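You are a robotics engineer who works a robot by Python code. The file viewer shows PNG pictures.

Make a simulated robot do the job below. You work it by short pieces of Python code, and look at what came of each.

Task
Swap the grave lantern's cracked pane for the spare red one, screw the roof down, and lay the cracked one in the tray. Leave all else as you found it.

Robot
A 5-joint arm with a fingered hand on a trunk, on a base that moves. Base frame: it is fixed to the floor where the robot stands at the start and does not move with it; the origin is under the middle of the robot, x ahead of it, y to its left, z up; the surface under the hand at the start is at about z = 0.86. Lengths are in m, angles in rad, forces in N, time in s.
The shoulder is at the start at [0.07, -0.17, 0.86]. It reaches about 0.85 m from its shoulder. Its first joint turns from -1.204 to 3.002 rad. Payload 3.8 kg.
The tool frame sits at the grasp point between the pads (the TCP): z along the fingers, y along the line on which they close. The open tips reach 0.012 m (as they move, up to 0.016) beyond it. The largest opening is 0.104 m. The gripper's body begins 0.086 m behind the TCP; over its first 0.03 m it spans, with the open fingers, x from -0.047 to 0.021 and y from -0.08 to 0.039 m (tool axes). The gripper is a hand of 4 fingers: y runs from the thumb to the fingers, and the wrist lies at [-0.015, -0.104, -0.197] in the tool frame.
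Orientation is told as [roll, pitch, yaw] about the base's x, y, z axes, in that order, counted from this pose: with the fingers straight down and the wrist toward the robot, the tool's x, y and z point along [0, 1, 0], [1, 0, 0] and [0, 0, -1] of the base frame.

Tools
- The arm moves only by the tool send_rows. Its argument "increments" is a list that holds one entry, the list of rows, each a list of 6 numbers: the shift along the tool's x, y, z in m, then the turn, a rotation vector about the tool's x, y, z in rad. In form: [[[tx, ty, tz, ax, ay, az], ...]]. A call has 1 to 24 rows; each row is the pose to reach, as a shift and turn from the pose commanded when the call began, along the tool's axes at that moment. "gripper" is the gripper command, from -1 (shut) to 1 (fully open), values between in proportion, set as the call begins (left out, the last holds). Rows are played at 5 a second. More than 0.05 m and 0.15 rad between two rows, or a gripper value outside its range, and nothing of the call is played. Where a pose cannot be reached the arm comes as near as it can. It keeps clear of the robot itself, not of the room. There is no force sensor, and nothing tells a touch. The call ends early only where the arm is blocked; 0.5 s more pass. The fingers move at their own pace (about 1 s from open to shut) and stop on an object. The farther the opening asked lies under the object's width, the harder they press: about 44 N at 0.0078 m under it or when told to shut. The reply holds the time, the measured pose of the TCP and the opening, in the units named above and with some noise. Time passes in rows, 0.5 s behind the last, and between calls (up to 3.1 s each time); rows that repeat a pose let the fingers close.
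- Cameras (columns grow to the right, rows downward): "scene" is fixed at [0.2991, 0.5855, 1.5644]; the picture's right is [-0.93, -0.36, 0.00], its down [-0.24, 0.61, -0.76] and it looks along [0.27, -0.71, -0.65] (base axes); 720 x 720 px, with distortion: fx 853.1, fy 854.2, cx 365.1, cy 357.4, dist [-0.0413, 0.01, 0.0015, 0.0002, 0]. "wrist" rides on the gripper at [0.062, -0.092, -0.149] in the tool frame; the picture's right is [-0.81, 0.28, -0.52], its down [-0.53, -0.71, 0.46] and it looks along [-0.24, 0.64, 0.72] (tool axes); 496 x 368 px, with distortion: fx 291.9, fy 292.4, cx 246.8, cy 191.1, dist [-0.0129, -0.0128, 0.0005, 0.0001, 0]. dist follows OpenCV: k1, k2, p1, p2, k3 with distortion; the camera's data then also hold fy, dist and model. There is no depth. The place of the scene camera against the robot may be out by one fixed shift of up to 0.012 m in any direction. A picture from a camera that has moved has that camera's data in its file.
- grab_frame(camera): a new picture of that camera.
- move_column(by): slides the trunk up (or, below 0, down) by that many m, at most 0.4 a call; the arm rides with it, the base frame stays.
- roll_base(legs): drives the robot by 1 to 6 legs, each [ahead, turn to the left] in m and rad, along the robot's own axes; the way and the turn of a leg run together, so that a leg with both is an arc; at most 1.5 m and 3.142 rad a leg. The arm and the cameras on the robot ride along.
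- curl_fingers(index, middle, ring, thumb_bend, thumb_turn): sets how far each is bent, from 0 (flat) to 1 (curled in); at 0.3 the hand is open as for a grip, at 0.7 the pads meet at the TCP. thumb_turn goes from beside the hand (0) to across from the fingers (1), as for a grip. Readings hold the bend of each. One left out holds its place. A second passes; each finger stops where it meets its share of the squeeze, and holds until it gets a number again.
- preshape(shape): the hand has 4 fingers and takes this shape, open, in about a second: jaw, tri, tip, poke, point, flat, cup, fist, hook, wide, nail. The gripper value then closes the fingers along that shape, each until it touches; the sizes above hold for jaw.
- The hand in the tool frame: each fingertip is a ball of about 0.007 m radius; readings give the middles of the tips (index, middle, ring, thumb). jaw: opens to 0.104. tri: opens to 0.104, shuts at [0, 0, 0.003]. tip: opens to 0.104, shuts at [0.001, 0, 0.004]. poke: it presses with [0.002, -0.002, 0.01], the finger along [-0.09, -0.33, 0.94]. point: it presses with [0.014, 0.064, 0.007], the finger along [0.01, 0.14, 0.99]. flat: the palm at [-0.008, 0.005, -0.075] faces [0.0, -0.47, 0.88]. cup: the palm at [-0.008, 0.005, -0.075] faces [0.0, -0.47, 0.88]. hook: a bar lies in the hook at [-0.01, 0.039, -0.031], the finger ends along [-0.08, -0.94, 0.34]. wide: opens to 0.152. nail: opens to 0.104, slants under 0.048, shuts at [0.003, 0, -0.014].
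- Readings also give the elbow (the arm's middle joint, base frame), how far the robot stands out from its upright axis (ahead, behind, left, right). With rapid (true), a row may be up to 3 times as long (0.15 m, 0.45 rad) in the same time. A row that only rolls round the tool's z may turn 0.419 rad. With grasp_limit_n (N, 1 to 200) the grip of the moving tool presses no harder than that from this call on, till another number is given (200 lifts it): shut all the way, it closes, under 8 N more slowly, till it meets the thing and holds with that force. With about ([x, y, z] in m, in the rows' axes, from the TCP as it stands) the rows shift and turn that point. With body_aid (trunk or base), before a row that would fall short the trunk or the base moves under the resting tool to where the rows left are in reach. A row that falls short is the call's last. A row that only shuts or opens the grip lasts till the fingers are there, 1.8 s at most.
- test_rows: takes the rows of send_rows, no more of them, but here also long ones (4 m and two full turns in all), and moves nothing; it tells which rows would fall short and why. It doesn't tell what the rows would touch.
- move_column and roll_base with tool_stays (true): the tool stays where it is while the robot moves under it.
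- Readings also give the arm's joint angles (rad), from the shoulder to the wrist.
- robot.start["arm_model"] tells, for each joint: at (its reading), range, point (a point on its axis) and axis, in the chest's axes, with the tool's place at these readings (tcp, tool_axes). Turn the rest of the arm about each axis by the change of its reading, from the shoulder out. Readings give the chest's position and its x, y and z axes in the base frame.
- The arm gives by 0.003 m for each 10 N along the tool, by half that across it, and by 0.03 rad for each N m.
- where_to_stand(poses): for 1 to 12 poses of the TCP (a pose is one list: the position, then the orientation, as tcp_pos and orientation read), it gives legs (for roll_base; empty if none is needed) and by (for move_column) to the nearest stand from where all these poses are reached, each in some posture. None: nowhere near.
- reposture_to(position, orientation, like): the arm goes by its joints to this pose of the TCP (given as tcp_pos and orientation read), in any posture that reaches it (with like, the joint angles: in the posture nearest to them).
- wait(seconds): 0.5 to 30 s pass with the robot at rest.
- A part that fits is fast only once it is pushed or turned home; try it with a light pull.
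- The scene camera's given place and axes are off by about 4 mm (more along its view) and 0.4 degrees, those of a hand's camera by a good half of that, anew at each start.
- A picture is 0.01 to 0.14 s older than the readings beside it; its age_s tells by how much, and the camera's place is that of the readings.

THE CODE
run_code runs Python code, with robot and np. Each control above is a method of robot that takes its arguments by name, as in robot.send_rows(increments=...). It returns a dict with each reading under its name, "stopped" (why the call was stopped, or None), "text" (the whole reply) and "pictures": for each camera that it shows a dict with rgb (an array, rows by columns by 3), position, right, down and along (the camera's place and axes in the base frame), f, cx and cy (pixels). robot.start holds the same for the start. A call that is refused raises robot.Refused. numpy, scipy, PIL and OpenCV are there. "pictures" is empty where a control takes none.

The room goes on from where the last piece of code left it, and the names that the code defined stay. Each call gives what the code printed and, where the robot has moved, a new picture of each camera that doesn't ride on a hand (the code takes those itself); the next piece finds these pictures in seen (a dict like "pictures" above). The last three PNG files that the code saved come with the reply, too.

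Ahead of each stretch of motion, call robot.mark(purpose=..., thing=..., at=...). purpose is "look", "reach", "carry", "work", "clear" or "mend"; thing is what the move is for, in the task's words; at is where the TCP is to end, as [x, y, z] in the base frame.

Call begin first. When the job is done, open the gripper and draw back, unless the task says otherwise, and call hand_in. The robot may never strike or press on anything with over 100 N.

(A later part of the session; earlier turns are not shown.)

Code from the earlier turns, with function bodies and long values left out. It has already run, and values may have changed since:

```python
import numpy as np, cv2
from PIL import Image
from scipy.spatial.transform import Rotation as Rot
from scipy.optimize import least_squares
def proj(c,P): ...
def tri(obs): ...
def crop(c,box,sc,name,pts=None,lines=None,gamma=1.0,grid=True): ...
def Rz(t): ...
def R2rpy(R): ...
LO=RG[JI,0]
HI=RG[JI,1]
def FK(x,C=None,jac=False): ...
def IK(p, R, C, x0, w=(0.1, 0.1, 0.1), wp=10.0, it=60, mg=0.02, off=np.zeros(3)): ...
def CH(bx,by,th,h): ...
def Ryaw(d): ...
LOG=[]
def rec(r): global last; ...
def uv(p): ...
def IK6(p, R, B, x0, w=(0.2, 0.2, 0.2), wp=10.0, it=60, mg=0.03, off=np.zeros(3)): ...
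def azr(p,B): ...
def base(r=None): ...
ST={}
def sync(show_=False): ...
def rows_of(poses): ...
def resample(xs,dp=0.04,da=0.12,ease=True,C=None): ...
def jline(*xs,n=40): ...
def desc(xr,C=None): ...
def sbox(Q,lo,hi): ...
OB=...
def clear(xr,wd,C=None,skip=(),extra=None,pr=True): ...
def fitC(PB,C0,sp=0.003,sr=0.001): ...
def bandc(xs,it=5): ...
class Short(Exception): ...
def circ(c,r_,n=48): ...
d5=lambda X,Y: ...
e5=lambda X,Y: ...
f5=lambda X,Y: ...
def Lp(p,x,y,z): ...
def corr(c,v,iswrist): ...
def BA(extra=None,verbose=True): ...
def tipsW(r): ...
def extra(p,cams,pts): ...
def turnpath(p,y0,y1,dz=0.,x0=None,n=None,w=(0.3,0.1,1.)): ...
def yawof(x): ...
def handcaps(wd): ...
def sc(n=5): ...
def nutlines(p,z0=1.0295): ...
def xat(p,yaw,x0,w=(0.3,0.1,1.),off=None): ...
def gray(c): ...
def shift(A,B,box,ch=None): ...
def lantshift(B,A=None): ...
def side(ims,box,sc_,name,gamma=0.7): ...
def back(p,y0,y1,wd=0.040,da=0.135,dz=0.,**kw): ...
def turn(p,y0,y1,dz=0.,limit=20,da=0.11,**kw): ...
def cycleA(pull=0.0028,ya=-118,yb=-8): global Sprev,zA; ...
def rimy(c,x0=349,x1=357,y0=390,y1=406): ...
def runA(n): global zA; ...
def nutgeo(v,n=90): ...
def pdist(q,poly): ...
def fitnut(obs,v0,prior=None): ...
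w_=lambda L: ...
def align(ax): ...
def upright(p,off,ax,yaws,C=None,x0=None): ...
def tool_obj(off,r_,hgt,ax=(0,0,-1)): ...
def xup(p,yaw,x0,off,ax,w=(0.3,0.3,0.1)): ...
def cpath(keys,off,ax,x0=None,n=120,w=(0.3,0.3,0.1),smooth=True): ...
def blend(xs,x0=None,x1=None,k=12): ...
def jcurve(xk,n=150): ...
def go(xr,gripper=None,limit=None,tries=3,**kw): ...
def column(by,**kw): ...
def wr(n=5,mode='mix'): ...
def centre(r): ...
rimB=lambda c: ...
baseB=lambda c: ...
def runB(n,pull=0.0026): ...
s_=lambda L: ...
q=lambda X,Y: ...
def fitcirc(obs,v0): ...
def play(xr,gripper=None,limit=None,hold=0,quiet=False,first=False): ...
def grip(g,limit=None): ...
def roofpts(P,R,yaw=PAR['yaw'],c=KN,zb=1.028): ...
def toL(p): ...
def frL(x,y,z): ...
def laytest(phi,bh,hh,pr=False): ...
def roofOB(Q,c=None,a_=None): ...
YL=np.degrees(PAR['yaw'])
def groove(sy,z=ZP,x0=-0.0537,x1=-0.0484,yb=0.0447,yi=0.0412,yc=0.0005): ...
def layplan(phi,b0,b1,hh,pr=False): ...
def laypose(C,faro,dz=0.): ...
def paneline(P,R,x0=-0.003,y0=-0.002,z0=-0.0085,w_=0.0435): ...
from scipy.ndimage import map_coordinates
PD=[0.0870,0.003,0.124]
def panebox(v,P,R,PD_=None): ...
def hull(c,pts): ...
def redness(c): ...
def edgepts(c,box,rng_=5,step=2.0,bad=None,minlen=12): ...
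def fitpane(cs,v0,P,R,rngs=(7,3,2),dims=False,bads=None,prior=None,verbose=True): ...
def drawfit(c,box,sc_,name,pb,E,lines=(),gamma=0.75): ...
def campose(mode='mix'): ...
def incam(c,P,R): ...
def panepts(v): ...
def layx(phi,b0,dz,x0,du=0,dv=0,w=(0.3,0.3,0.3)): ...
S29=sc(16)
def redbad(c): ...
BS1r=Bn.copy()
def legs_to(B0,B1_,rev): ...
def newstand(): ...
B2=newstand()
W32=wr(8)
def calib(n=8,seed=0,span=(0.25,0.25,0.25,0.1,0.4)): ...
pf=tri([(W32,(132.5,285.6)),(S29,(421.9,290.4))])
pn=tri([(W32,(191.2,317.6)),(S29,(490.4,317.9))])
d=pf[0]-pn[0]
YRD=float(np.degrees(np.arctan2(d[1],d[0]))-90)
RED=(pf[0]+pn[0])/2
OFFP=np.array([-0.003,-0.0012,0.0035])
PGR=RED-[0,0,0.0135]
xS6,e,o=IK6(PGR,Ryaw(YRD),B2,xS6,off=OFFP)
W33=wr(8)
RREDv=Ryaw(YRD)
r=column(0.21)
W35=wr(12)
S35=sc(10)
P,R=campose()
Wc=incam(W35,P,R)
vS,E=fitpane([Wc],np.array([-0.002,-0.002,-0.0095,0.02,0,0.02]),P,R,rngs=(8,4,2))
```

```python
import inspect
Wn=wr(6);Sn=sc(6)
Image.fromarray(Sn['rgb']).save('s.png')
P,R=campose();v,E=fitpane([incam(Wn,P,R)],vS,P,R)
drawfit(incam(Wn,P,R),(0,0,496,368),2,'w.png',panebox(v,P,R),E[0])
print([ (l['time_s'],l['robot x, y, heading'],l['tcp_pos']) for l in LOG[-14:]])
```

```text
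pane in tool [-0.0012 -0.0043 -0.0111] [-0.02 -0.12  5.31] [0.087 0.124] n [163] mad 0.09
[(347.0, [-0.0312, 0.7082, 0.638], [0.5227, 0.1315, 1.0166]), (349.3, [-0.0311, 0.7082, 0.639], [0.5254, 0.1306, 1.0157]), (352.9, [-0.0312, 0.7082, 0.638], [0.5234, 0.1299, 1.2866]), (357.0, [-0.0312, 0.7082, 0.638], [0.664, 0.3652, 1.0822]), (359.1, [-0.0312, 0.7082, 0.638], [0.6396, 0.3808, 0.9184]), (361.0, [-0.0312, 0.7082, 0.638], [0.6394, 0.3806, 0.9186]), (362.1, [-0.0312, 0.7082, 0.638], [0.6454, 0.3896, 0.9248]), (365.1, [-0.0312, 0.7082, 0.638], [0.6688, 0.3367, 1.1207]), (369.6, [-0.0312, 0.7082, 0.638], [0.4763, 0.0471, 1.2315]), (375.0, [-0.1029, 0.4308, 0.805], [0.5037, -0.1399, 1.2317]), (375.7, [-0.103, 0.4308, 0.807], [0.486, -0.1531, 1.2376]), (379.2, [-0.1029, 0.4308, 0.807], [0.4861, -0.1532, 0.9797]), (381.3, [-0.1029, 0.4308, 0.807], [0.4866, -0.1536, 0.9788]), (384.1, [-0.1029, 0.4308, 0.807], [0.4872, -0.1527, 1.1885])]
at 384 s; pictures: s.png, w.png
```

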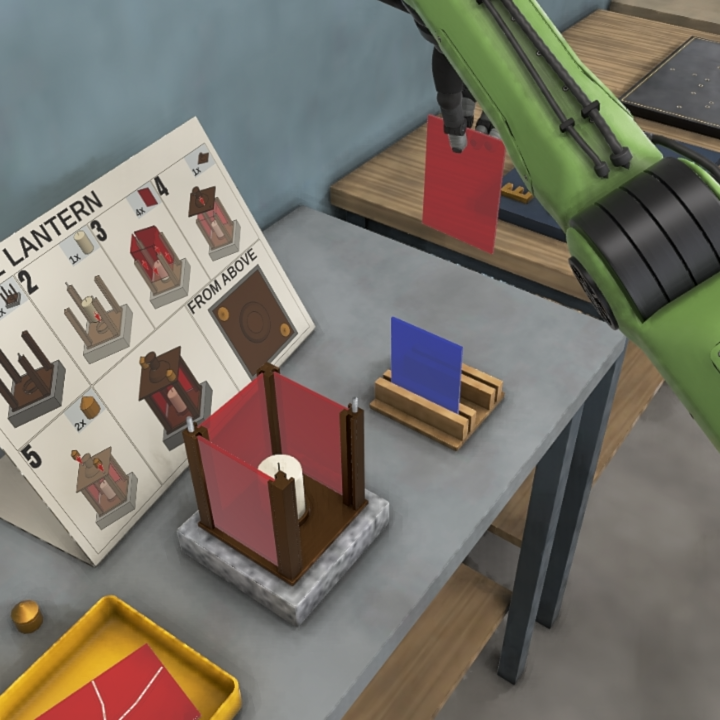

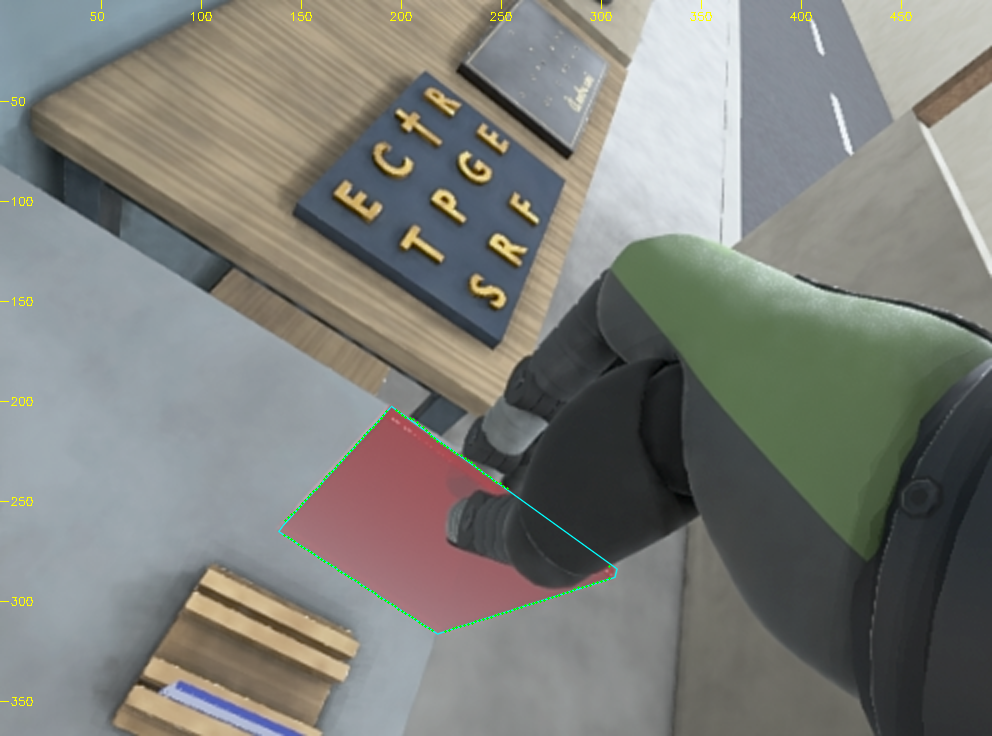

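```python
vS=v[:6].copy()
def basepath(B0,legs,n=12):
    B=np.array(B0,float);out=[B.copy()]
    for a,t in legs:
        for i in range(n):
            th=B[2]+t/n/2;s=a/n*(np.sinc(t/n/2/np.pi))
            B=B+[s*np.cos(th),s*np.sin(th),t/n];out.append(B.copy())
    return np.array(out)
def sweep(legs,x,h,extra,wd=0.003,pr=False):
    res={}
    for B in basepath(base(),legs):
        C=CH(*B,h);o=clear([x],wd,C=C,extra=extra,skip=('red',),pr=False)
        if pr: print(B.round(3),FK(x,C)[0].round(3),uv(FK(x,C)[0])[:2].round(3),'base uv',uv(np.r_[B[:2],0])[:2].round(3),o)
        for k,v_ in o.items():
            if k not in res or v_[0]<res[k][0]: res[k]=v_
    return res
print(base(),BS1r)
L=legs_to(base(),BS1r,False);print(L)
print(sweep(L,ST['x'],ST['C'][0][2],panepts(vS),pr=True))
# target pose of the pane -> tool
def toolfor(v,zb,dx=0.,dy=0.,dyaw=0.):
    """tool pose for which the pane stands plumb in the slot with its lower edge at zb"""
    Rp=Ryaw(YL+dyaw);Rr=Rot.from_rotvec(v[3:6]).as_matrix();R=Rp@Rr.T
    top=frL(-0.051+dx,0.0005+dy,zb+PD[2]);return top-R@v[:3],R
for zb in (0.9005,1.0285):
    p,R_=toolfor(vS,zb);print(p,np.degrees(R2rpy(R_)))
    for B in [BS1r,np.array([-0.0312,0.7082,0.638])]:
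        print(IK6(p,R_,B,np.r_[1.977,1.499,0.822,-1.906,-0.714,zb+0.1]),azr(p,B))
print(LO,HI)
```

```text
[-0.1031  0.4299  0.8039] [-0.0289  0.7091  0.6381]
[[0.0, 0.5070006194387053], [0.288931409928721, 0.0], [0.0, -0.6728381112728092]]
[-0.103  0.43   0.804] [ 0.487 -0.153  1.19 ] [ 0.509 -0.029] base uv [-0.205  0.392] {}
[-0.103  0.43   0.846] [ 0.511 -0.128  1.19 ] [0.526 0.001] base uv [-0.205  0.392] {}
[-0.103  0.43   0.888] [ 0.534 -0.101  1.19 ] [0.542 0.032] base uv [-0.205  0.392] {}
[-0.103  0.43   0.931] [ 0.555 -0.074  1.19 ] [0.557 0.064] base uv [-0.205  0.392] {}
[-0.103  0.43   0.973] [ 0.576 -0.046  1.19 ] [0.57  0.097] base uv [-0.205  0.392] {}
[-0.103  0.43   1.015] [ 0.596 -0.016  1.19 ] [0.582 0.13 ] base uv [-0.205  0.392] {}
[-0.103  0.43   1.057] [0.614 0.013 1.19 ] [0.592 0.163] base uv [-0.205  0.392] {'body': (0.0567, 0, 19)}
[-0.103  0.43   1.1  ] [0.631 0.044 1.19 ] [0.601 0.197] base uv [-0.205  0.392] {'body': (0.0507, 0, 19)}
[-0.103  0.43   1.142] [0.646 0.075 1.19 ] [0.608 0.231] base uv [-0.205  0.392] {'body': (0.0507, 0, 19)}
[-0.103  0.43   1.184] [0.661 0.107 1.19 ] [0.614 0.266] base uv [-0.205  0.392] {'studB': (0.0506, 0, 19), 'body': (0.0508, 0, 19)}
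[-0.103  0.43   1.226] [0.674 0.14  1.19 ] [0.619 0.3  ] base uv [-0.205  0.392] {'studB': (0.0352, 0, 19), 'body': (0.0508, 0, 19)}
[-0.103  0.43   1.269] [0.685 0.173 1.19 ] [0.622 0.335] base uv [-0.205  0.392] {'studB': (0.0396, 0, 19), 'body': (0.0529, 0, 19)}
[-0.103  0.43   1.311] [0.695 0.207 1.19 ] [0.624 0.37 ] base uv [-0.205  0.392] {}
[-0.097  0.453  1.311] [0.702 0.23  1.19 ] [0.624 0.394] base uv [-0.205  0.416] {}
[-0.091  0.476  1.311] [0.708 0.253 1.19 ] [0.624 0.418] base uv [-0.204  0.44 ] {}
[-0.085  0.5    1.311] [0.714 0.276 1.19 ] [0.625 0.443] base uv [-0.204  0.464] {}
[-0.078  0.523  1.311] [0.72 0.3  1.19] [0.625 0.467] base uv [-0.204  0.488] {}
[-0.072  0.546  1.311] [0.726 0.323 1.19 ] [0.625 0.491] base uv [-0.204  0.512] {}
[-0.066  0.569  1.311] [0.733 0.346 1.19 ] [0.626 0.515] base uv [-0.203  0.536] {}
[-0.06   0.593  1.311] [0.739 0.369 1.19 ] [0.626 0.539] base uv [-0.203  0.56 ] {}
[-0.054  0.616  1.311] [0.745 0.393 1.19 ] [0.626 0.563] base uv [-0.203  0.584] {}
[-0.047  0.639  1.311] [0.751 0.416 1.19 ] [0.627 0.587] base uv [-0.202  0.608] {}
[-0.041  0.663  1.311] [0.757 0.439 1.19 ] [0.627 0.611] base uv [-0.202  0.632] {}
[-0.035  0.686  1.311] [0.763 0.463 1.19 ] [0.627 0.635] base uv [-0.202  0.656] {}
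[-0.029  0.709  1.311] [0.77  0.486 1.19 ] [0.628 0.659] base uv [-0.201  0.681] {}
[-0.029  0.709  1.255] [0.756 0.441 1.19 ] [0.625 0.613] base uv [-0.201  0.681] {}
[-0.029  0.709  1.199] [0.74  0.398 1.19 ] [0.62  0.567] base uv [-0.201  0.681] {}
[-0.029  0.709  1.143] [0.721 0.355 1.19 ] [0.612 0.521] base uv [-0.201  0.681] {}
[-0.029  0.709  1.087] [0.7   0.314 1.19 ] [0.602 0.475] base uv [-0.201  0.681] {}
[-0.029  0.709  1.031] [0.677 0.274 1.19 ] [0.589 0.431] base uv [-0.201  0.681] {}
[-0.029  0.709  0.975] [0.651 0.235 1.19 ] [0.574 0.387] base uv [-0.201  0.681] {}
[-0.029  0.709  0.918] [0.624 0.197 1.19 ] [0.556 0.344] base uv [-0.201  0.681] {'studB': (0.0559, 0, 19)}
[-0.029  0.709  0.862] [0.594 0.162 1.19 ] [0.536 0.302] base uv [-0.201  0.681] {'studB': (0.034, 0, 19), 'body': (0.0505, 0, 19)}
[-0.029  0.709  0.806] [0.562 0.128 1.19 ] [0.514 0.261] base uv [-0.201  0.681] {'body': (0.0505, 0, 19), 'studB': (0.0539, 0, 19)}
[-0.029  0.709  0.75 ] [0.529 0.095 1.19 ] [0.489 0.222] base uv [-0.201  0.681] {'studA': (0.0432, 0, 19), 'body': (0.0505, 0, 19)}
[-0.029  0.709  0.694] [0.493 0.065 1.19 ] [0.462 0.184] base uv [-0.201  0.681] {'studA': (0.037, 0, 19), 'body': (0.0512, 0, 19)}
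[-0.029  0.709  0.638] [0.456 0.037 1.19 ] [0.434 0.147] base uv [-0.201  0.681] {}
{'body': (0.0505, 0, 19), 'studB': (0.034, 0, 19), 'studA': (0.037, 0, 19)}
[0.5261 0.1277 1.0134] [ 0.1188  0.0194 -8.9894]
(array([ 2.0249,  1.5029,  0.7583, -1.8855, -0.8114,  1.0112]), np.float64(2.220446049250313e-16), array([0., 0., 0.])) (np.float64(-50.7489822520483), np.float64(0.628213922725014))
(array([ 2.0234,  1.4997,  0.7535, -1.8807, -0.8079,  1.0112]), np.float64(7.411310411386368e-16), array([0., 0., 0.])) (np.float64(-50.53164722313798), np.float64(0.629013718082364))
[0.5261 0.1277 1.1414] [ 0.1188  0.0194 -8.9894]
(array([ 2.0249,  1.5029,  0.7583, -1.8855, -0.8114,  1.1392]), np.float64(3.8559277963506344e-16), array([0., 0., 0.])) (np.float64(-50.7489822520483), np.float64(0.628213922725014))
(array([ 2.0234,  1.4997,  0.7535, -1.8807, -0.8079,  1.1392]), np.float64(4.379755957367587e-16), array([0., 0., 0.])) (np.float64(-50.53164722313798), np.float64(0.629013718082364))
[-1.1519 -0.4014  0.0349 -2.0071 -3.002 ] [2.9671 2.5656 2.5133 2.0071 3.002 ]
at 384 s; pictures: none, as the robot has not moved
```

```python
BS1m=np.mean([base(l) for l in LOG[-14:-5]],0);print(BS1m)
B0=np.mean([base(l) for l in LOG[-3:]],0);L=legs_to(B0,BS1m,False);print(B0,L)
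robot.mark(purpose='carry',thing='spare red pane',at=[0.526,0.128,1.145])
r=rec(robot.roll_base(legs=L));print(r['text'])
newstand()
```

```text
[-0.0299  0.7095  0.6396]
[-0.1027  0.4302  0.8039] [[0.0, 0.511919603710568], [0.28872741908392463, 0.0], [0.0, -0.6762257700122389]]
time_s: 389.8
tcp_pos: [0.4424, 0.0276, 1.189]
orientation: [-0.001, 0.004, -2.006]
gripper_width: 0.0
shape: jaw
bend: [0.7, 0.71, 0.72, 0.67, 1.0]
fingertips: [[0.0073, 0.0031, 0.0035], [-0.0115, 0.0036, 0.0035], [-0.0277, 0.0022, -0.0014], [0.0008, -0.0114, 0.0035]]
joint angles: [1.035, 1.709, 0.0, 0.513, 0.0, -1.78, 0.998]
elbow: [0.2977, 0.3237, 1.2733]
trunk travel left (down, up): [-0.675, 0.265]
robot x, y, heading: [-0.0301, 0.7071, 0.619]
stands out: [0.272, 0.272, 0.309, 0.869]
chest position: [-0.0306, 0.7091, 1.2218]
chest axes: [[0.8146, 0.5801, 0.0002], [-0.5801, 0.8146, 0.0006], [0.0001, -0.0006, 1.0]]
base [-0.0303  0.7081  0.6188] aim-FK [0.0006 0.0018 0.0002] meas-aim [ 0.0005 -0.0004 -0.001 ]
at 390 s; pictures: scene
```

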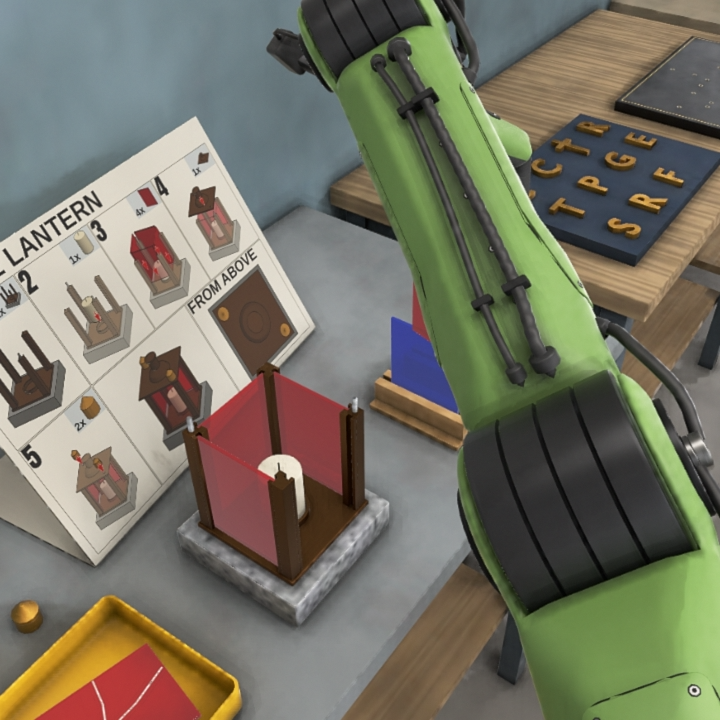

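```python
PB=calib(10,seed=3);Cn=fitC(PB,ST['C']);print(Cn)
```

```text
dC [-0.0005  0.0016  0.0016 -0.0003 -0.0002 -0.0002] res mm [-0.3  0.4  0.4  0.3 -0.5  0.3 -0.5  0.4 -0.  -0.4]
(array([-0.0309,  0.7097,  1.2235]), array([[ 0.8147, -0.5799, -0.0002],
       [ 0.5799,  0.8147,  0.0003],
       [ 0.    , -0.0003,  1.    ]]))
at 390 s; pictures: scene
```

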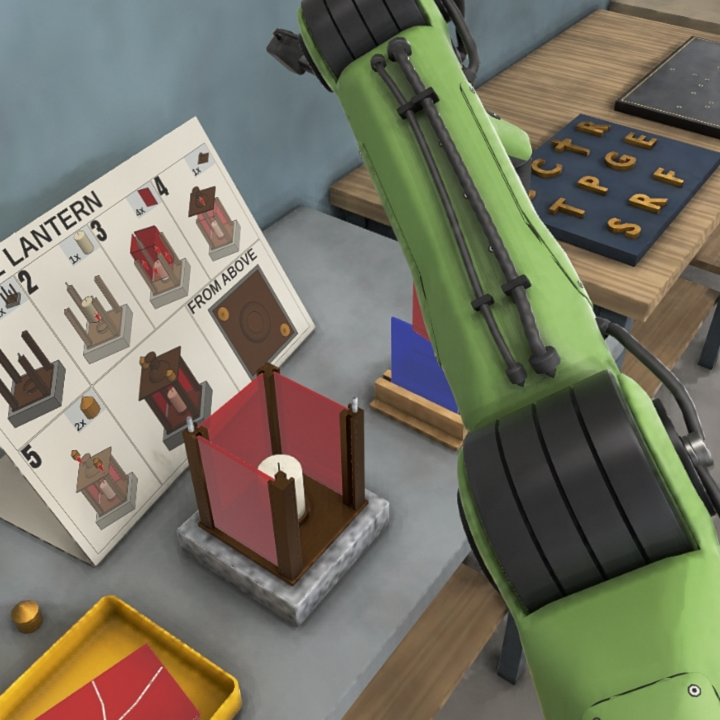

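```python
ST['C']=(Cn[0],Rz(np.arctan2(Cn[1][1,0],Cn[1][0,0])));sync(True)
def Bnow(): C=ST['C'];return (C[0][0],C[0][1],np.arctan2(C[1][1,0],C[1][0,0]))
p,R_=toolfor(vS,1.031)
xT,e,o=IK6(p,R_,Bnow(),np.r_[1.977,1.499,0.822,-1.906,-0.714,1.13]);print(xT,e,o,azr(p,Bnow()))
xs=resample(jline(ST['x'],xT[:5]),dp=0.025,da=0.12);desc(xs);clear(xs,0.003,extra=panepts(vS),skip=('red',))
t=robot.test_rows(increments=[rows_of([FK(x,ST['C']) for x in xs])]);print(t['text'][:600])
```

```text
cmd [0.4419 0.028  1.19  ] [  -0.0744    0.131  -114.9128] off manifold 0.0 [-0.0088  0.0113 -0.0053]
[ 2.0215  1.4767  0.7441 -1.8796 -0.8018  1.1378] 2.2887833992611187e-16 [0. 0. 0.] (np.float64(-50.334326979277996), np.float64(0.6287917576335651))
[ 1.06  1.7   0.52 -1.78  0.95] tcp [0.445 0.032 1.187] uv [0.424 0.14 ] rpy [  -1.    2. -112.] elb [0.21 0.39 1.27] wr [0.43 0.24 1.39]
[ 1.12  1.69  0.53 -1.79  0.85] tcp [0.452 0.041 1.182] uv [0.428 0.15 ] rpy [  -2.    4. -106.] elb [0.21 0.39 1.27] wr [0.43 0.24 1.39]
[ 1.18  1.67  0.54 -1.79  0.74] tcp [0.459 0.05  1.178] uv [0.433 0.16 ] rpy [  -3.    7. -101.] elb [0.21 0.39 1.26] wr [0.42 0.24 1.39]
[ 1.23  1.66  0.56 -1.8   0.64] tcp [0.466 0.058 1.175] uv [0.437 0.17 ] rpy [ -4.   9. -95.] elb [0.22 0.39 1.26] wr [0.42 0.24 1.39]
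[ 1.29  1.65  0.57 -1.8   0.53] tcp [0.472 0.067 1.173] uv [0.441 0.18 ] rpy [ -4.  11. -88.] elb [0.22 0.39 1.26] wr [0.42 0.24 1.39]
[ 1.35  1.63  0.58 -1.81  0.43] tcp [0.478 0.075 1.173] uv [0.445 0.189] rpy [ -3.  13. -82.] elb [0.22 0.39 1.26] wr [0.42 0.24 1.39]
[ 1.41  1.62  0.6  -1.82  0.32] tcp [0.484 0.082 1.173] uv [0.449 0.198] rpy [ -3.  14. -75.] elb [0.22 0.4  1.26] wr [0.42 0.24 1.39]
[ 1.46  1.61  0.61 -1.82  0.22] tcp [0.489 0.09  1.175] uv [0.453 0.206] rpy [ -2.  15. -69.] elb [0.22 0.4  1.25] wr [0.42 0.24 1.39]
[ 1.52  1.59  0.63 -1.83  0.11] tcp [0.495 0.096 1.178] uv [0.456 0.214] rpy [ -1.  16. -62.] elb [0.23 0.4  1.25] wr [0.41 0.24 1.4 ]
[ 1.58  1.58  0.64 -1.83  0.01] tcp [0.5   0.102 1.181] uv [0.459 0.221] rpy [  1.  15. -55.] elb [0.23 0.4  1.25] wr [0.41 0.24 1.4 ]
[ 1.64  1.57  0.65 -1.84 -0.1 ] tcp [0.504 0.108 1.185] uv [0.463 0.228] rpy [  2.  15. -48.] elb [0.23 0.4  1.25] wr [0.41 0.24 1.4 ]
[ 1.7   1.55  0.67 -1.85 -0.21] tcp [0.509 0.113 1.19 ] uv [0.466 0.234] rpy [  3.  13. -42.] elb [0.23 0.41 1.25] wr [0.41 0.24 1.41]
[ 1.75  1.54  0.68 -1.85 -0.31] tcp [0.513 0.117 1.196] uv [0.468 0.239] rpy [  3.  12. -35.] elb [0.23 0.41 1.25] wr [0.4  0.24 1.41]
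[ 1.81  1.53  0.69 -1.86 -0.42] tcp [0.516 0.121 1.202] uv [0.471 0.243] rpy [  3.  10. -29.] elb [0.23 0.41 1.26] wr [0.4  0.24 1.41]
[ 1.87  1.51  0.71 -1.86 -0.53] tcp [0.52  0.124 1.209] uv [0.474 0.247] rpy [  3.   7. -23.] elb [0.24 0.41 1.26] wr [0.39 0.23 1.42]
[ 1.93  1.5   0.72 -1.87 -0.64] tcp [0.522 0.126 1.217] uv [0.476 0.25 ] rpy [  2.   4. -17.] elb [0.24 0.41 1.26] wr [0.39 0.23 1.42]
[ 1.99  1.48  0.74 -1.88 -0.75] tcp [0.525 0.127 1.225] uv [0.478 0.252] rpy [  1.   2. -12.] elb [0.24 0.42 1.26] wr [0.38 0.23 1.42]
[ 2.02  1.48  0.74 -1.88 -0.8 ] tcp [0.526 0.128 1.23 ] uv [0.479 0.253] rpy [ 0.  0. -9.] elb [0.24 0.42 1.26] wr [0.38 0.23 1.43]
clear {'studA': (0.0196, 3, 19), 'body': (0.0338, 4, 19)}
every row is in reach
fingertips at the last pose, as now bent (base frame): [[0.53, 0.134, 1.226], [0.528, 0.116, 1.226], [0.524, 0.1, 1.23], [0.515, 0.131, 1.227]]
at 390 s; pictures: scene
```

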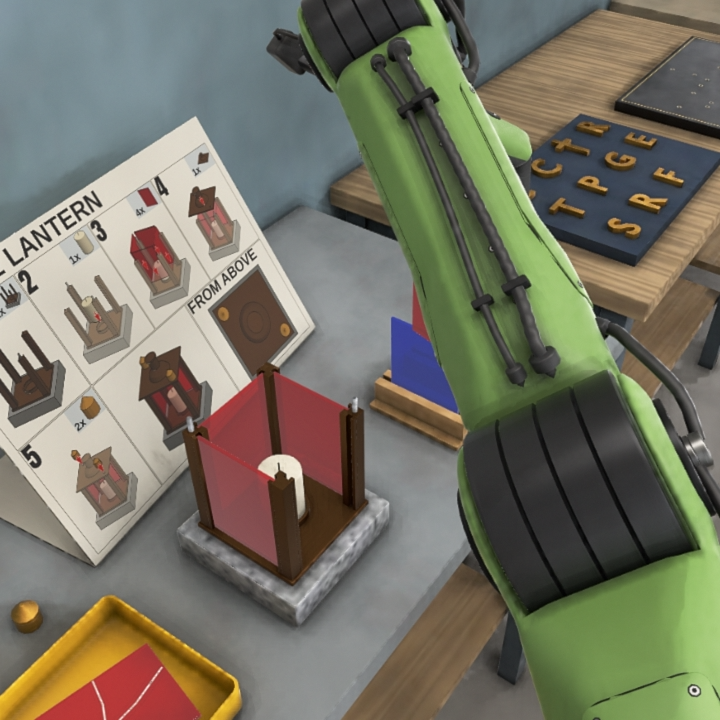

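```python
xm=(ST['x']+xT[:5])/2;Pm_,Rm_=FK(xm,ST['C'])
xm,e,o=IK(np.r_[Pm_[:2],1.21],Rm_,ST['C'],xm,w=(0.05,0.05,0.3),wp=30);print(xm,e)
xs=resample(jcurve([ST['x'],xm,xT[:5]]),dp=0.025,da=0.12);desc(xs[::2]);clear(xs,0.003,extra=panepts(vS),skip=('red',))
t=robot.test_rows(increments=[rows_of([FK(x,ST['C']) for x in xs])]);print(t['text'][:100])
if 'every row' in t['text']:
    robot.mark(purpose='carry',thing='spare red pane',at=[float(a) for a in p.round(4)])
    go(xs)
    column(xT[5]+0.002-ST['C'][0][2])
    W30=wr(8);S30=sc(8)
    P,R=campose();c=incam(W30,P,R);v,E=fitpane([c],vS,P,R)
    drawfit(c,(100,170,350,368),4,'w.png',panebox(v,P,R),E[0],lines=[groove(1),groove(-1)])
    crop(S30,(240,260,400,520),4,'s.png',lines=[groove(1),groove(-1),panebox(v,P,R)[[0,1,5,4,0]]],gamma=0.7)
```

```text
[ 1.5294  1.5939  0.7422 -1.8607  0.1035] 1.0938101224807902e-06
[ 1.06  1.7   0.53 -1.79  0.95] tcp [0.448 0.033 1.191] uv [0.426 0.142] rpy [  -1.    1. -112.] elb [0.21 0.39 1.27] wr [0.43 0.24 1.39]
[ 1.18  1.67  0.62 -1.81  0.73] tcp [0.467 0.053 1.199] uv [0.44  0.166] rpy [ -1.   5. -99.] elb [0.21 0.39 1.26] wr [0.42 0.25 1.4 ]
[ 1.31  1.65  0.69 -1.84  0.51] tcp [0.48  0.072 1.206] uv [0.448 0.187] rpy [ -1.   8. -85.] elb [0.22 0.39 1.26] wr [0.41 0.26 1.42]
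[ 1.43  1.62  0.73 -1.85  0.28] tcp [0.49  0.087 1.21 ] uv [0.454 0.204] rpy [ -1.  10. -72.] elb [0.22 0.4  1.26] wr [0.41 0.26 1.42]
[ 1.56  1.59  0.74 -1.86  0.05] tcp [0.497 0.1   1.21 ] uv [0.457 0.218] rpy [  1.  11. -58.] elb [0.23 0.4  1.25] wr [0.4  0.25 1.42]
[ 1.68  1.56  0.74 -1.87 -0.18] tcp [0.504 0.11  1.21 ] uv [0.462 0.23 ] rpy [  2.  11. -44.] elb [0.23 0.4  1.25] wr [0.39 0.24 1.42]
[ 1.81  1.53  0.74 -1.88 -0.4 ] tcp [0.512 0.119 1.214] uv [0.467 0.24 ] rpy [  3.   8. -31.] elb [0.23 0.41 1.26] wr [0.39 0.24 1.42]
[ 1.93  1.5   0.74 -1.88 -0.63] tcp [0.52  0.125 1.222] uv [0.474 0.248] rpy [  2.   4. -18.] elb [0.24 0.41 1.26] wr [0.38 0.23 1.43]
[ 2.02  1.48  0.74 -1.88 -0.8 ] tcp [0.526 0.128 1.23 ] uv [0.479 0.253] rpy [ 0.  0. -9.] elb [0.24 0.42 1.26] wr [0.38 0.23 1.43]
clear {'studA': (0.0456, 2, 19), 'body': (0.0599, 2, 19)}
every row is in reach
fingertips at the last pose, as now bent (base frame): [[0.53, 0.134, 1.226], 
t 393.7 tcp [0.5257 0.1291 1.2297] err [-0.4  1.4  0.2] [ 0.2 -0.1 -0.2] aim [ 0.1 -0.1  0.1] w 0.0 h 1.2248
t 395.2 column -0.08364531822600574 tcp [0.5258 0.1298 1.1473] aim moved [ 0.0005  0.0008 -0.0829] h 1.1402 C 1.139824864127757 None [-0.591, 0.349]
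pane in tool [ 0.0038 -0.0074 -0.0163] [-0.91 -2.79  2.76] [0.087 0.124] n [141] mad 0.22
at 395 s; pictures: scene, w.png, s.png
```

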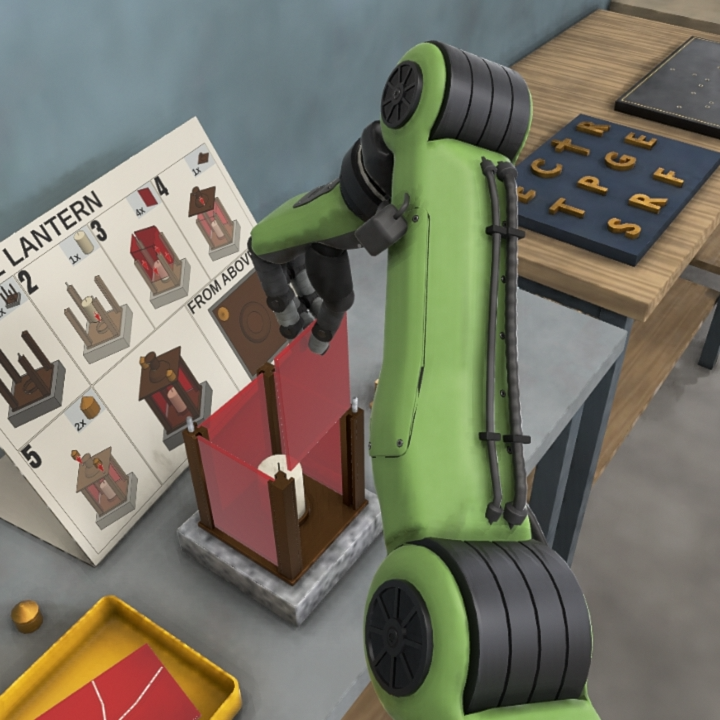

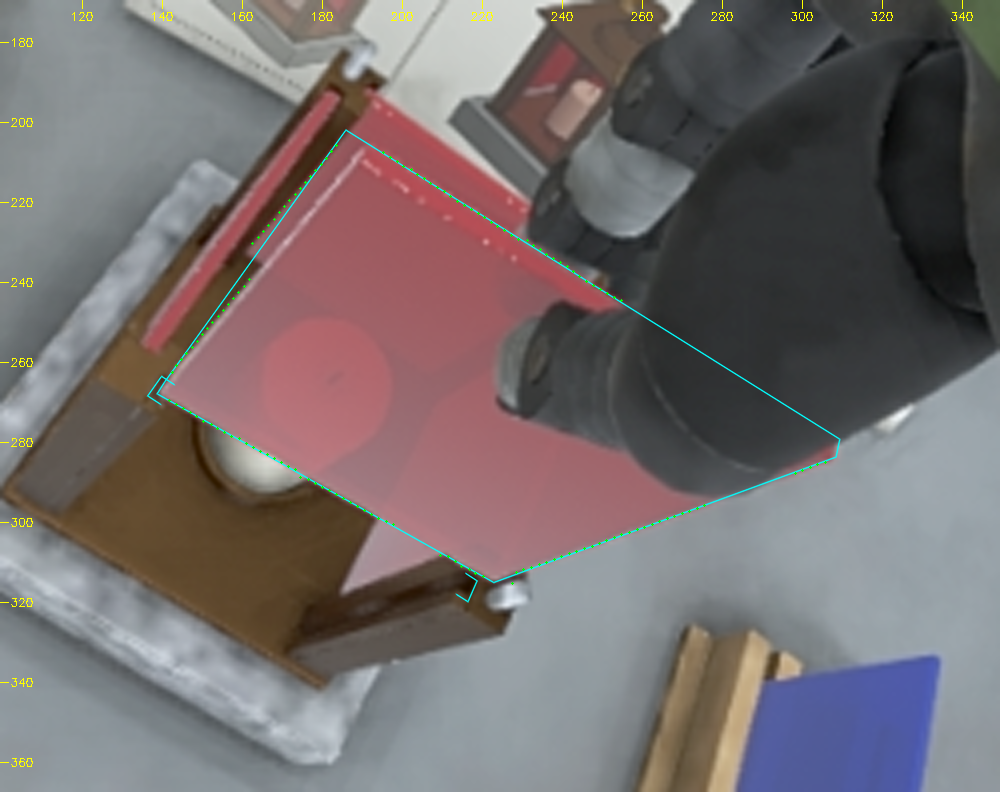

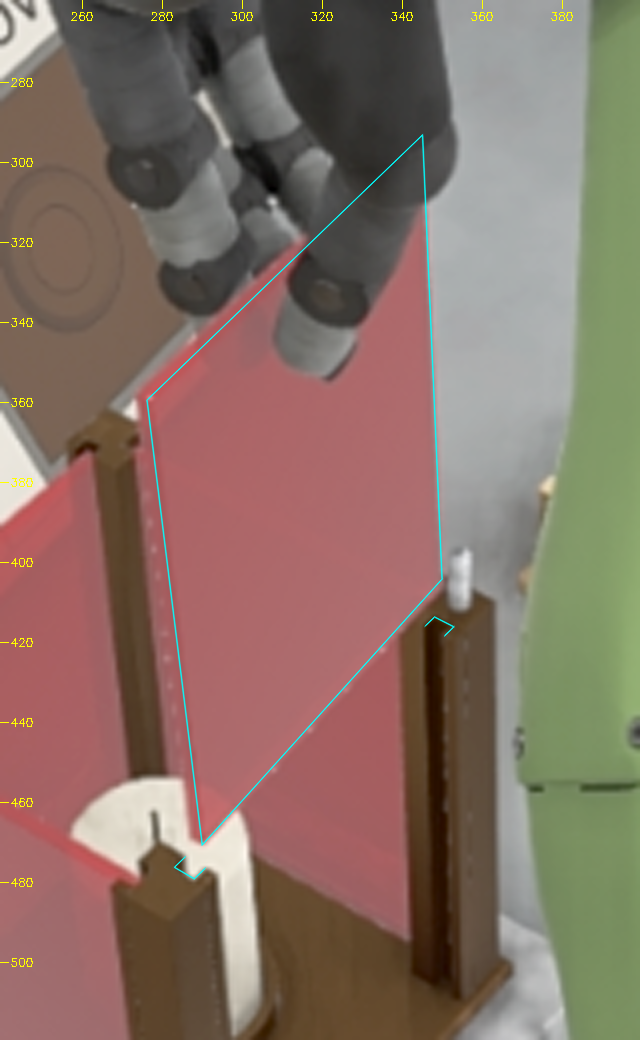

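```python
side([Wn,W30],(125,180,325,335),4,'w.png',gamma=0.8)
crop(W30,(120,180,330,340),6,'w2.png',gamma=0.7,lines=[panebox(vS,P,R)[[0,1,5,4,0]]])
print(last['text'])
print(W30['age_s'] if 'age_s' in W30 else None)
```

```text
time_s: 395.2
tcp_pos: [0.5258, 0.1298, 1.1473]
orientation: [0.003, 0.003, -0.155]
gripper_width: 0.0
shape: jaw
bend: [0.7, 0.71, 0.71, 0.68, 1.0]
fingertips: [[0.0073, 0.0031, 0.0035], [-0.0115, 0.0036, 0.0035], [-0.0281, 0.0029, -0.0011], [0.0019, -0.0105, 0.0031]]
joint angles: [2.019, 1.475, 0.0, 0.75, 0.0, -1.888, -0.801]
elbow: [0.3327, 0.3472, 1.1817]
trunk travel left (down, up): [-0.591, 0.349]
robot x, y, heading: [-0.0301, 0.7071, 0.619]
stands out: [0.272, 0.272, 0.309, 0.853]
chest position: [-0.0306, 0.7101, 1.1402]
chest axes: [[0.8145, 0.5802, 0.0001], [-0.5802, 0.8145, 0.0002], [0.0, -0.0002, 1.0]]
0.031
at 395 s; pictures: w.png, w2.png
```

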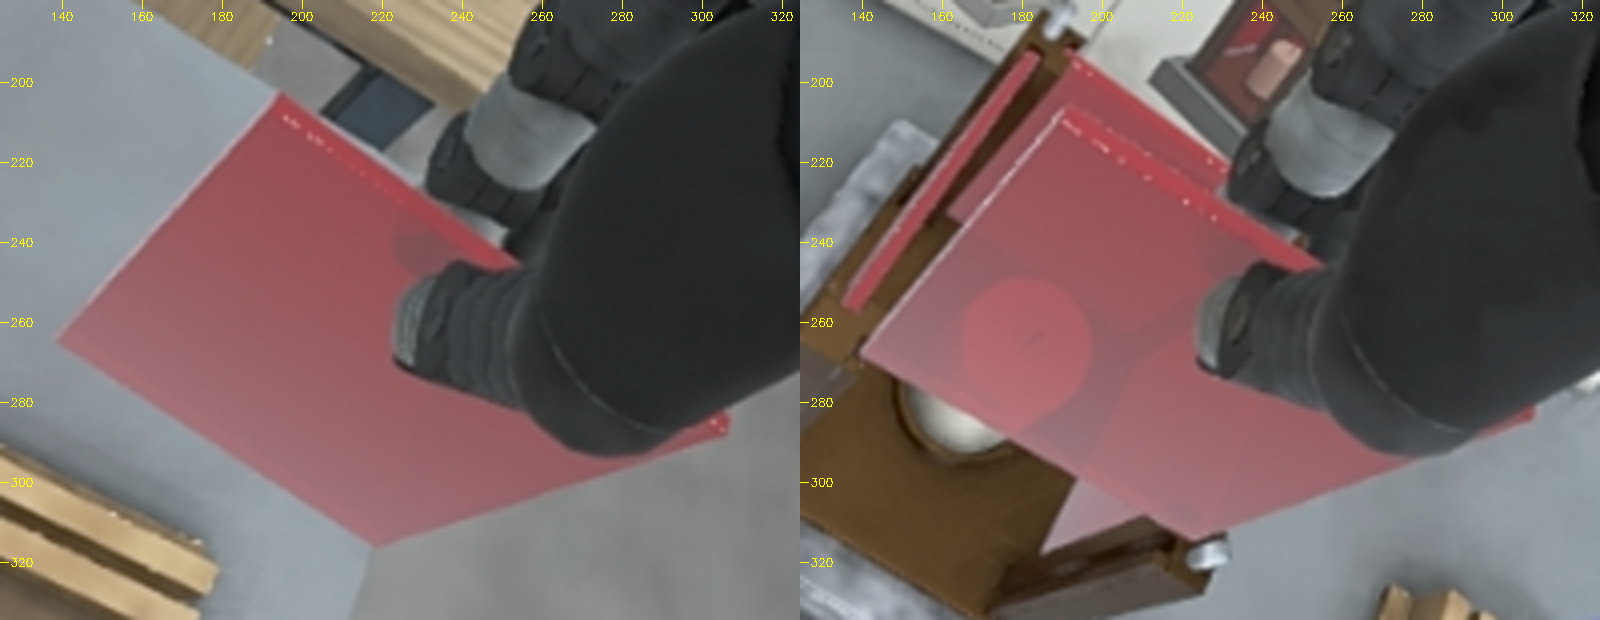

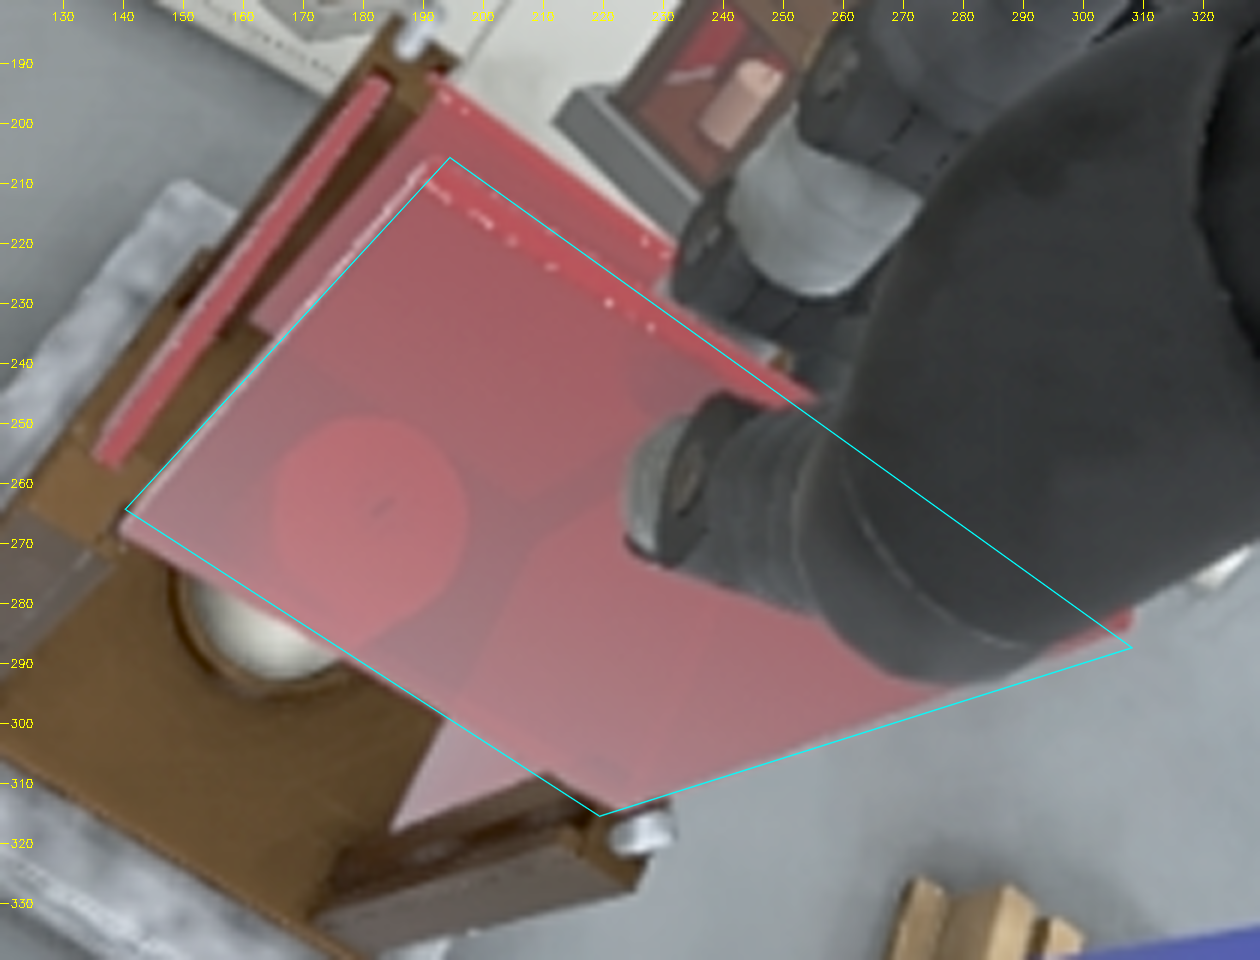

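```python
W31=wr(12);S31=sc(12);P,R=campose();c=incam(W31,P,R)
print('pane drift while standing',shift(W30,W31,(135,255,175,290)),shift(W30,W31,(230,285,300,315)))
cor={2:None}
pb=panebox(vS,P,R);print(proj(c,pb).round(1))
crop(c,(125,250,165,285),20,'a.png',gamma=0.7)
crop(c,(200,298,242,335),20,'b.png',gamma=0.6)
crop(c,(175,190,215,225),20,'c.png',gamma=0.8)
```

```text
pane drift while standing (array([ 0.01, -0.04]), 0.999) (array([-0.05, -0.  ]), 1.0)
[[307.  288.2]
 [192.8 206.3]
 [308.  284. ]
 [195.3 202.7]
 [218.3 316.5]
 [138.9 265.3]
 [219.6 313.5]
 [140.9 262.5]]
at 395 s; pictures: a.png, b.png, c.png
```

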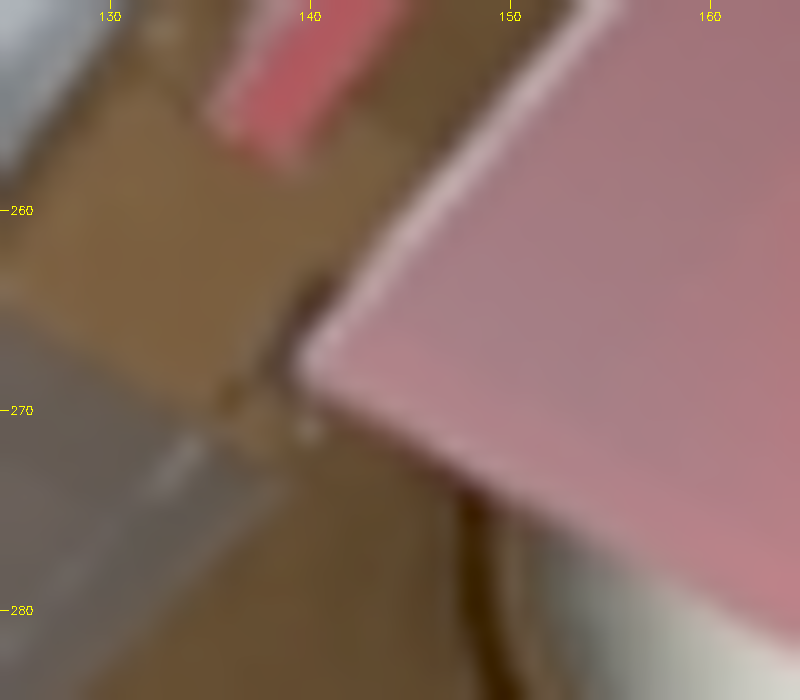

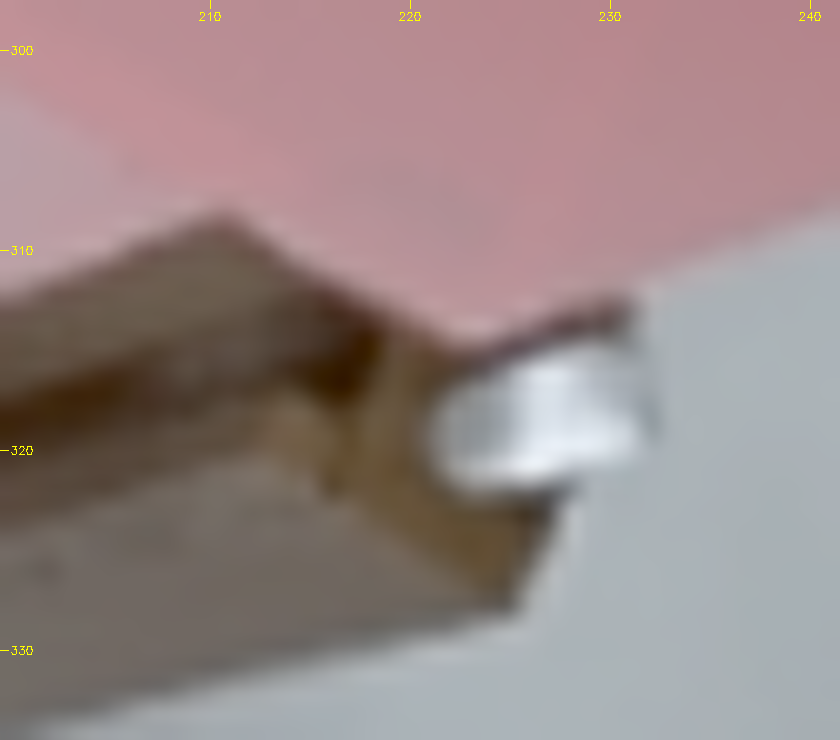

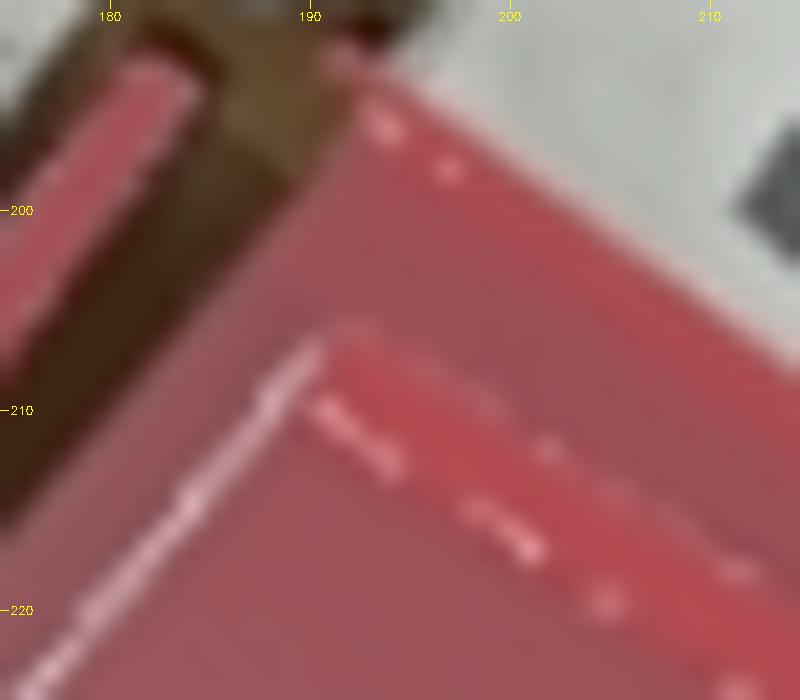

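```python
def fitcorners(c,obs,v0,P,R):
    f=least_squares(lambda v:np.concatenate([proj(c,panebox(v,P,R)[i])[0]-np.array(q) for i,q in obs.items()]),v0[:6],x_scale=[.001]*3+[.01]*3)
    print('corner fit',f.x[:3].round(4),np.degrees(f.x[3:]).round(2),f.fun.round(1));return f.x
v1=fitcorners(c,{3:(191.8,205.0),1:(189.0,209.0),5:(139.0,268.3),4:(222.8,315.5),0:(307.7,284.3)},vS,P,R)
def steps(c,a,b,rng_=2.0,step=1.5,t0=0.04,t1=0.96,thr=14,bad=None):
    """colour steps across the picture of the 3D segment a-b"""
    im=c['rgb'].astype(float);qa,qb=proj(c,[a,b]);L=np.linalg.norm(qb-qa);d=(qb-qa)/L;n=np.array([d[1],-d[0]]);s=np.arange(-rng_-2,rng_+2.01,0.2);out=[]
    for t in np.arange(t0*L,t1*L,step):
        p=proj(c,a+(b-a)*t/L)[0]
        if bad is not None and bad(p): continue
        xy=p+np.outer(s,n)
        pr=np.mean([np.stack([map_coordinates(im[...,k],[xy[:,1]+d[1]*o,xy[:,0]+d[0]*o],order=3,prefilter=False) for k in range(3)],1) for o in (-0.6,0,0.6)],0)
        g=np.linalg.norm(pr[6:]-pr[:-6],axis=1);sm=s[3:-3];g2=np.where(np.abs(sm)<=rng_,g,0);k=g2.argmax()
        if g2[k]<thr/2 or abs(sm[k])>rng_-0.15: continue
        den=g[k-1]-2*g[k]+g[k+1];dk=0.5*(g[k-1]-g[k+1])/den if den<0 else 0
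        out.append(p+n*(sm[k]+0.2*dk))
    return np.array(out).reshape(-1,2)
def linres(c,a,b,pts):
    if len(pts)==0: return np.zeros(0)
    q=proj(c,np.linspace(a,b,9));out=[]
    for p in pts:
        k=min(max(int(np.argmin(np.linalg.norm((q[:-1]+q[1:])/2-p,axis=1))),0),7);d=q[k+1]-q[k];d/=np.linalg.norm(d);out.append((p-q[k])[0]*d[1]-(p-q[k])[1]*d[0])
    return np.array(out)
pb=panebox(v1,P,R)
crop(c,(120,180,330,340),6,'w2.png',gamma=0.7,lines=[pb[[0,1,5,4,0]],pb[[2,3,7]],groove(1),groove(-1)])
crop(S31,(260,290,380,500),6,'s.png',lines=[groove(1),groove(-1),pb[[0,1,5,4,0]],pb[[2,3,7,6]]],gamma=0.7)
print(np.array([toL(q) for q in pb[4:]]).round(4))
```

```text
corner fit [-0.0002 -0.0045 -0.0116] [-0.15 -1.59  2.62] [-0.4  0.   0.1 -0.1  0.7  0.4 -0.9 -0.3  0.4  0.1]
[[-0.0505 -0.0438  1.0357]
 [-0.0547  0.0431  1.0335]
 [-0.0475 -0.0437  1.0357]
 [-0.0517  0.0432  1.0335]]
at 395 s; pictures: w2.png, s.png
```

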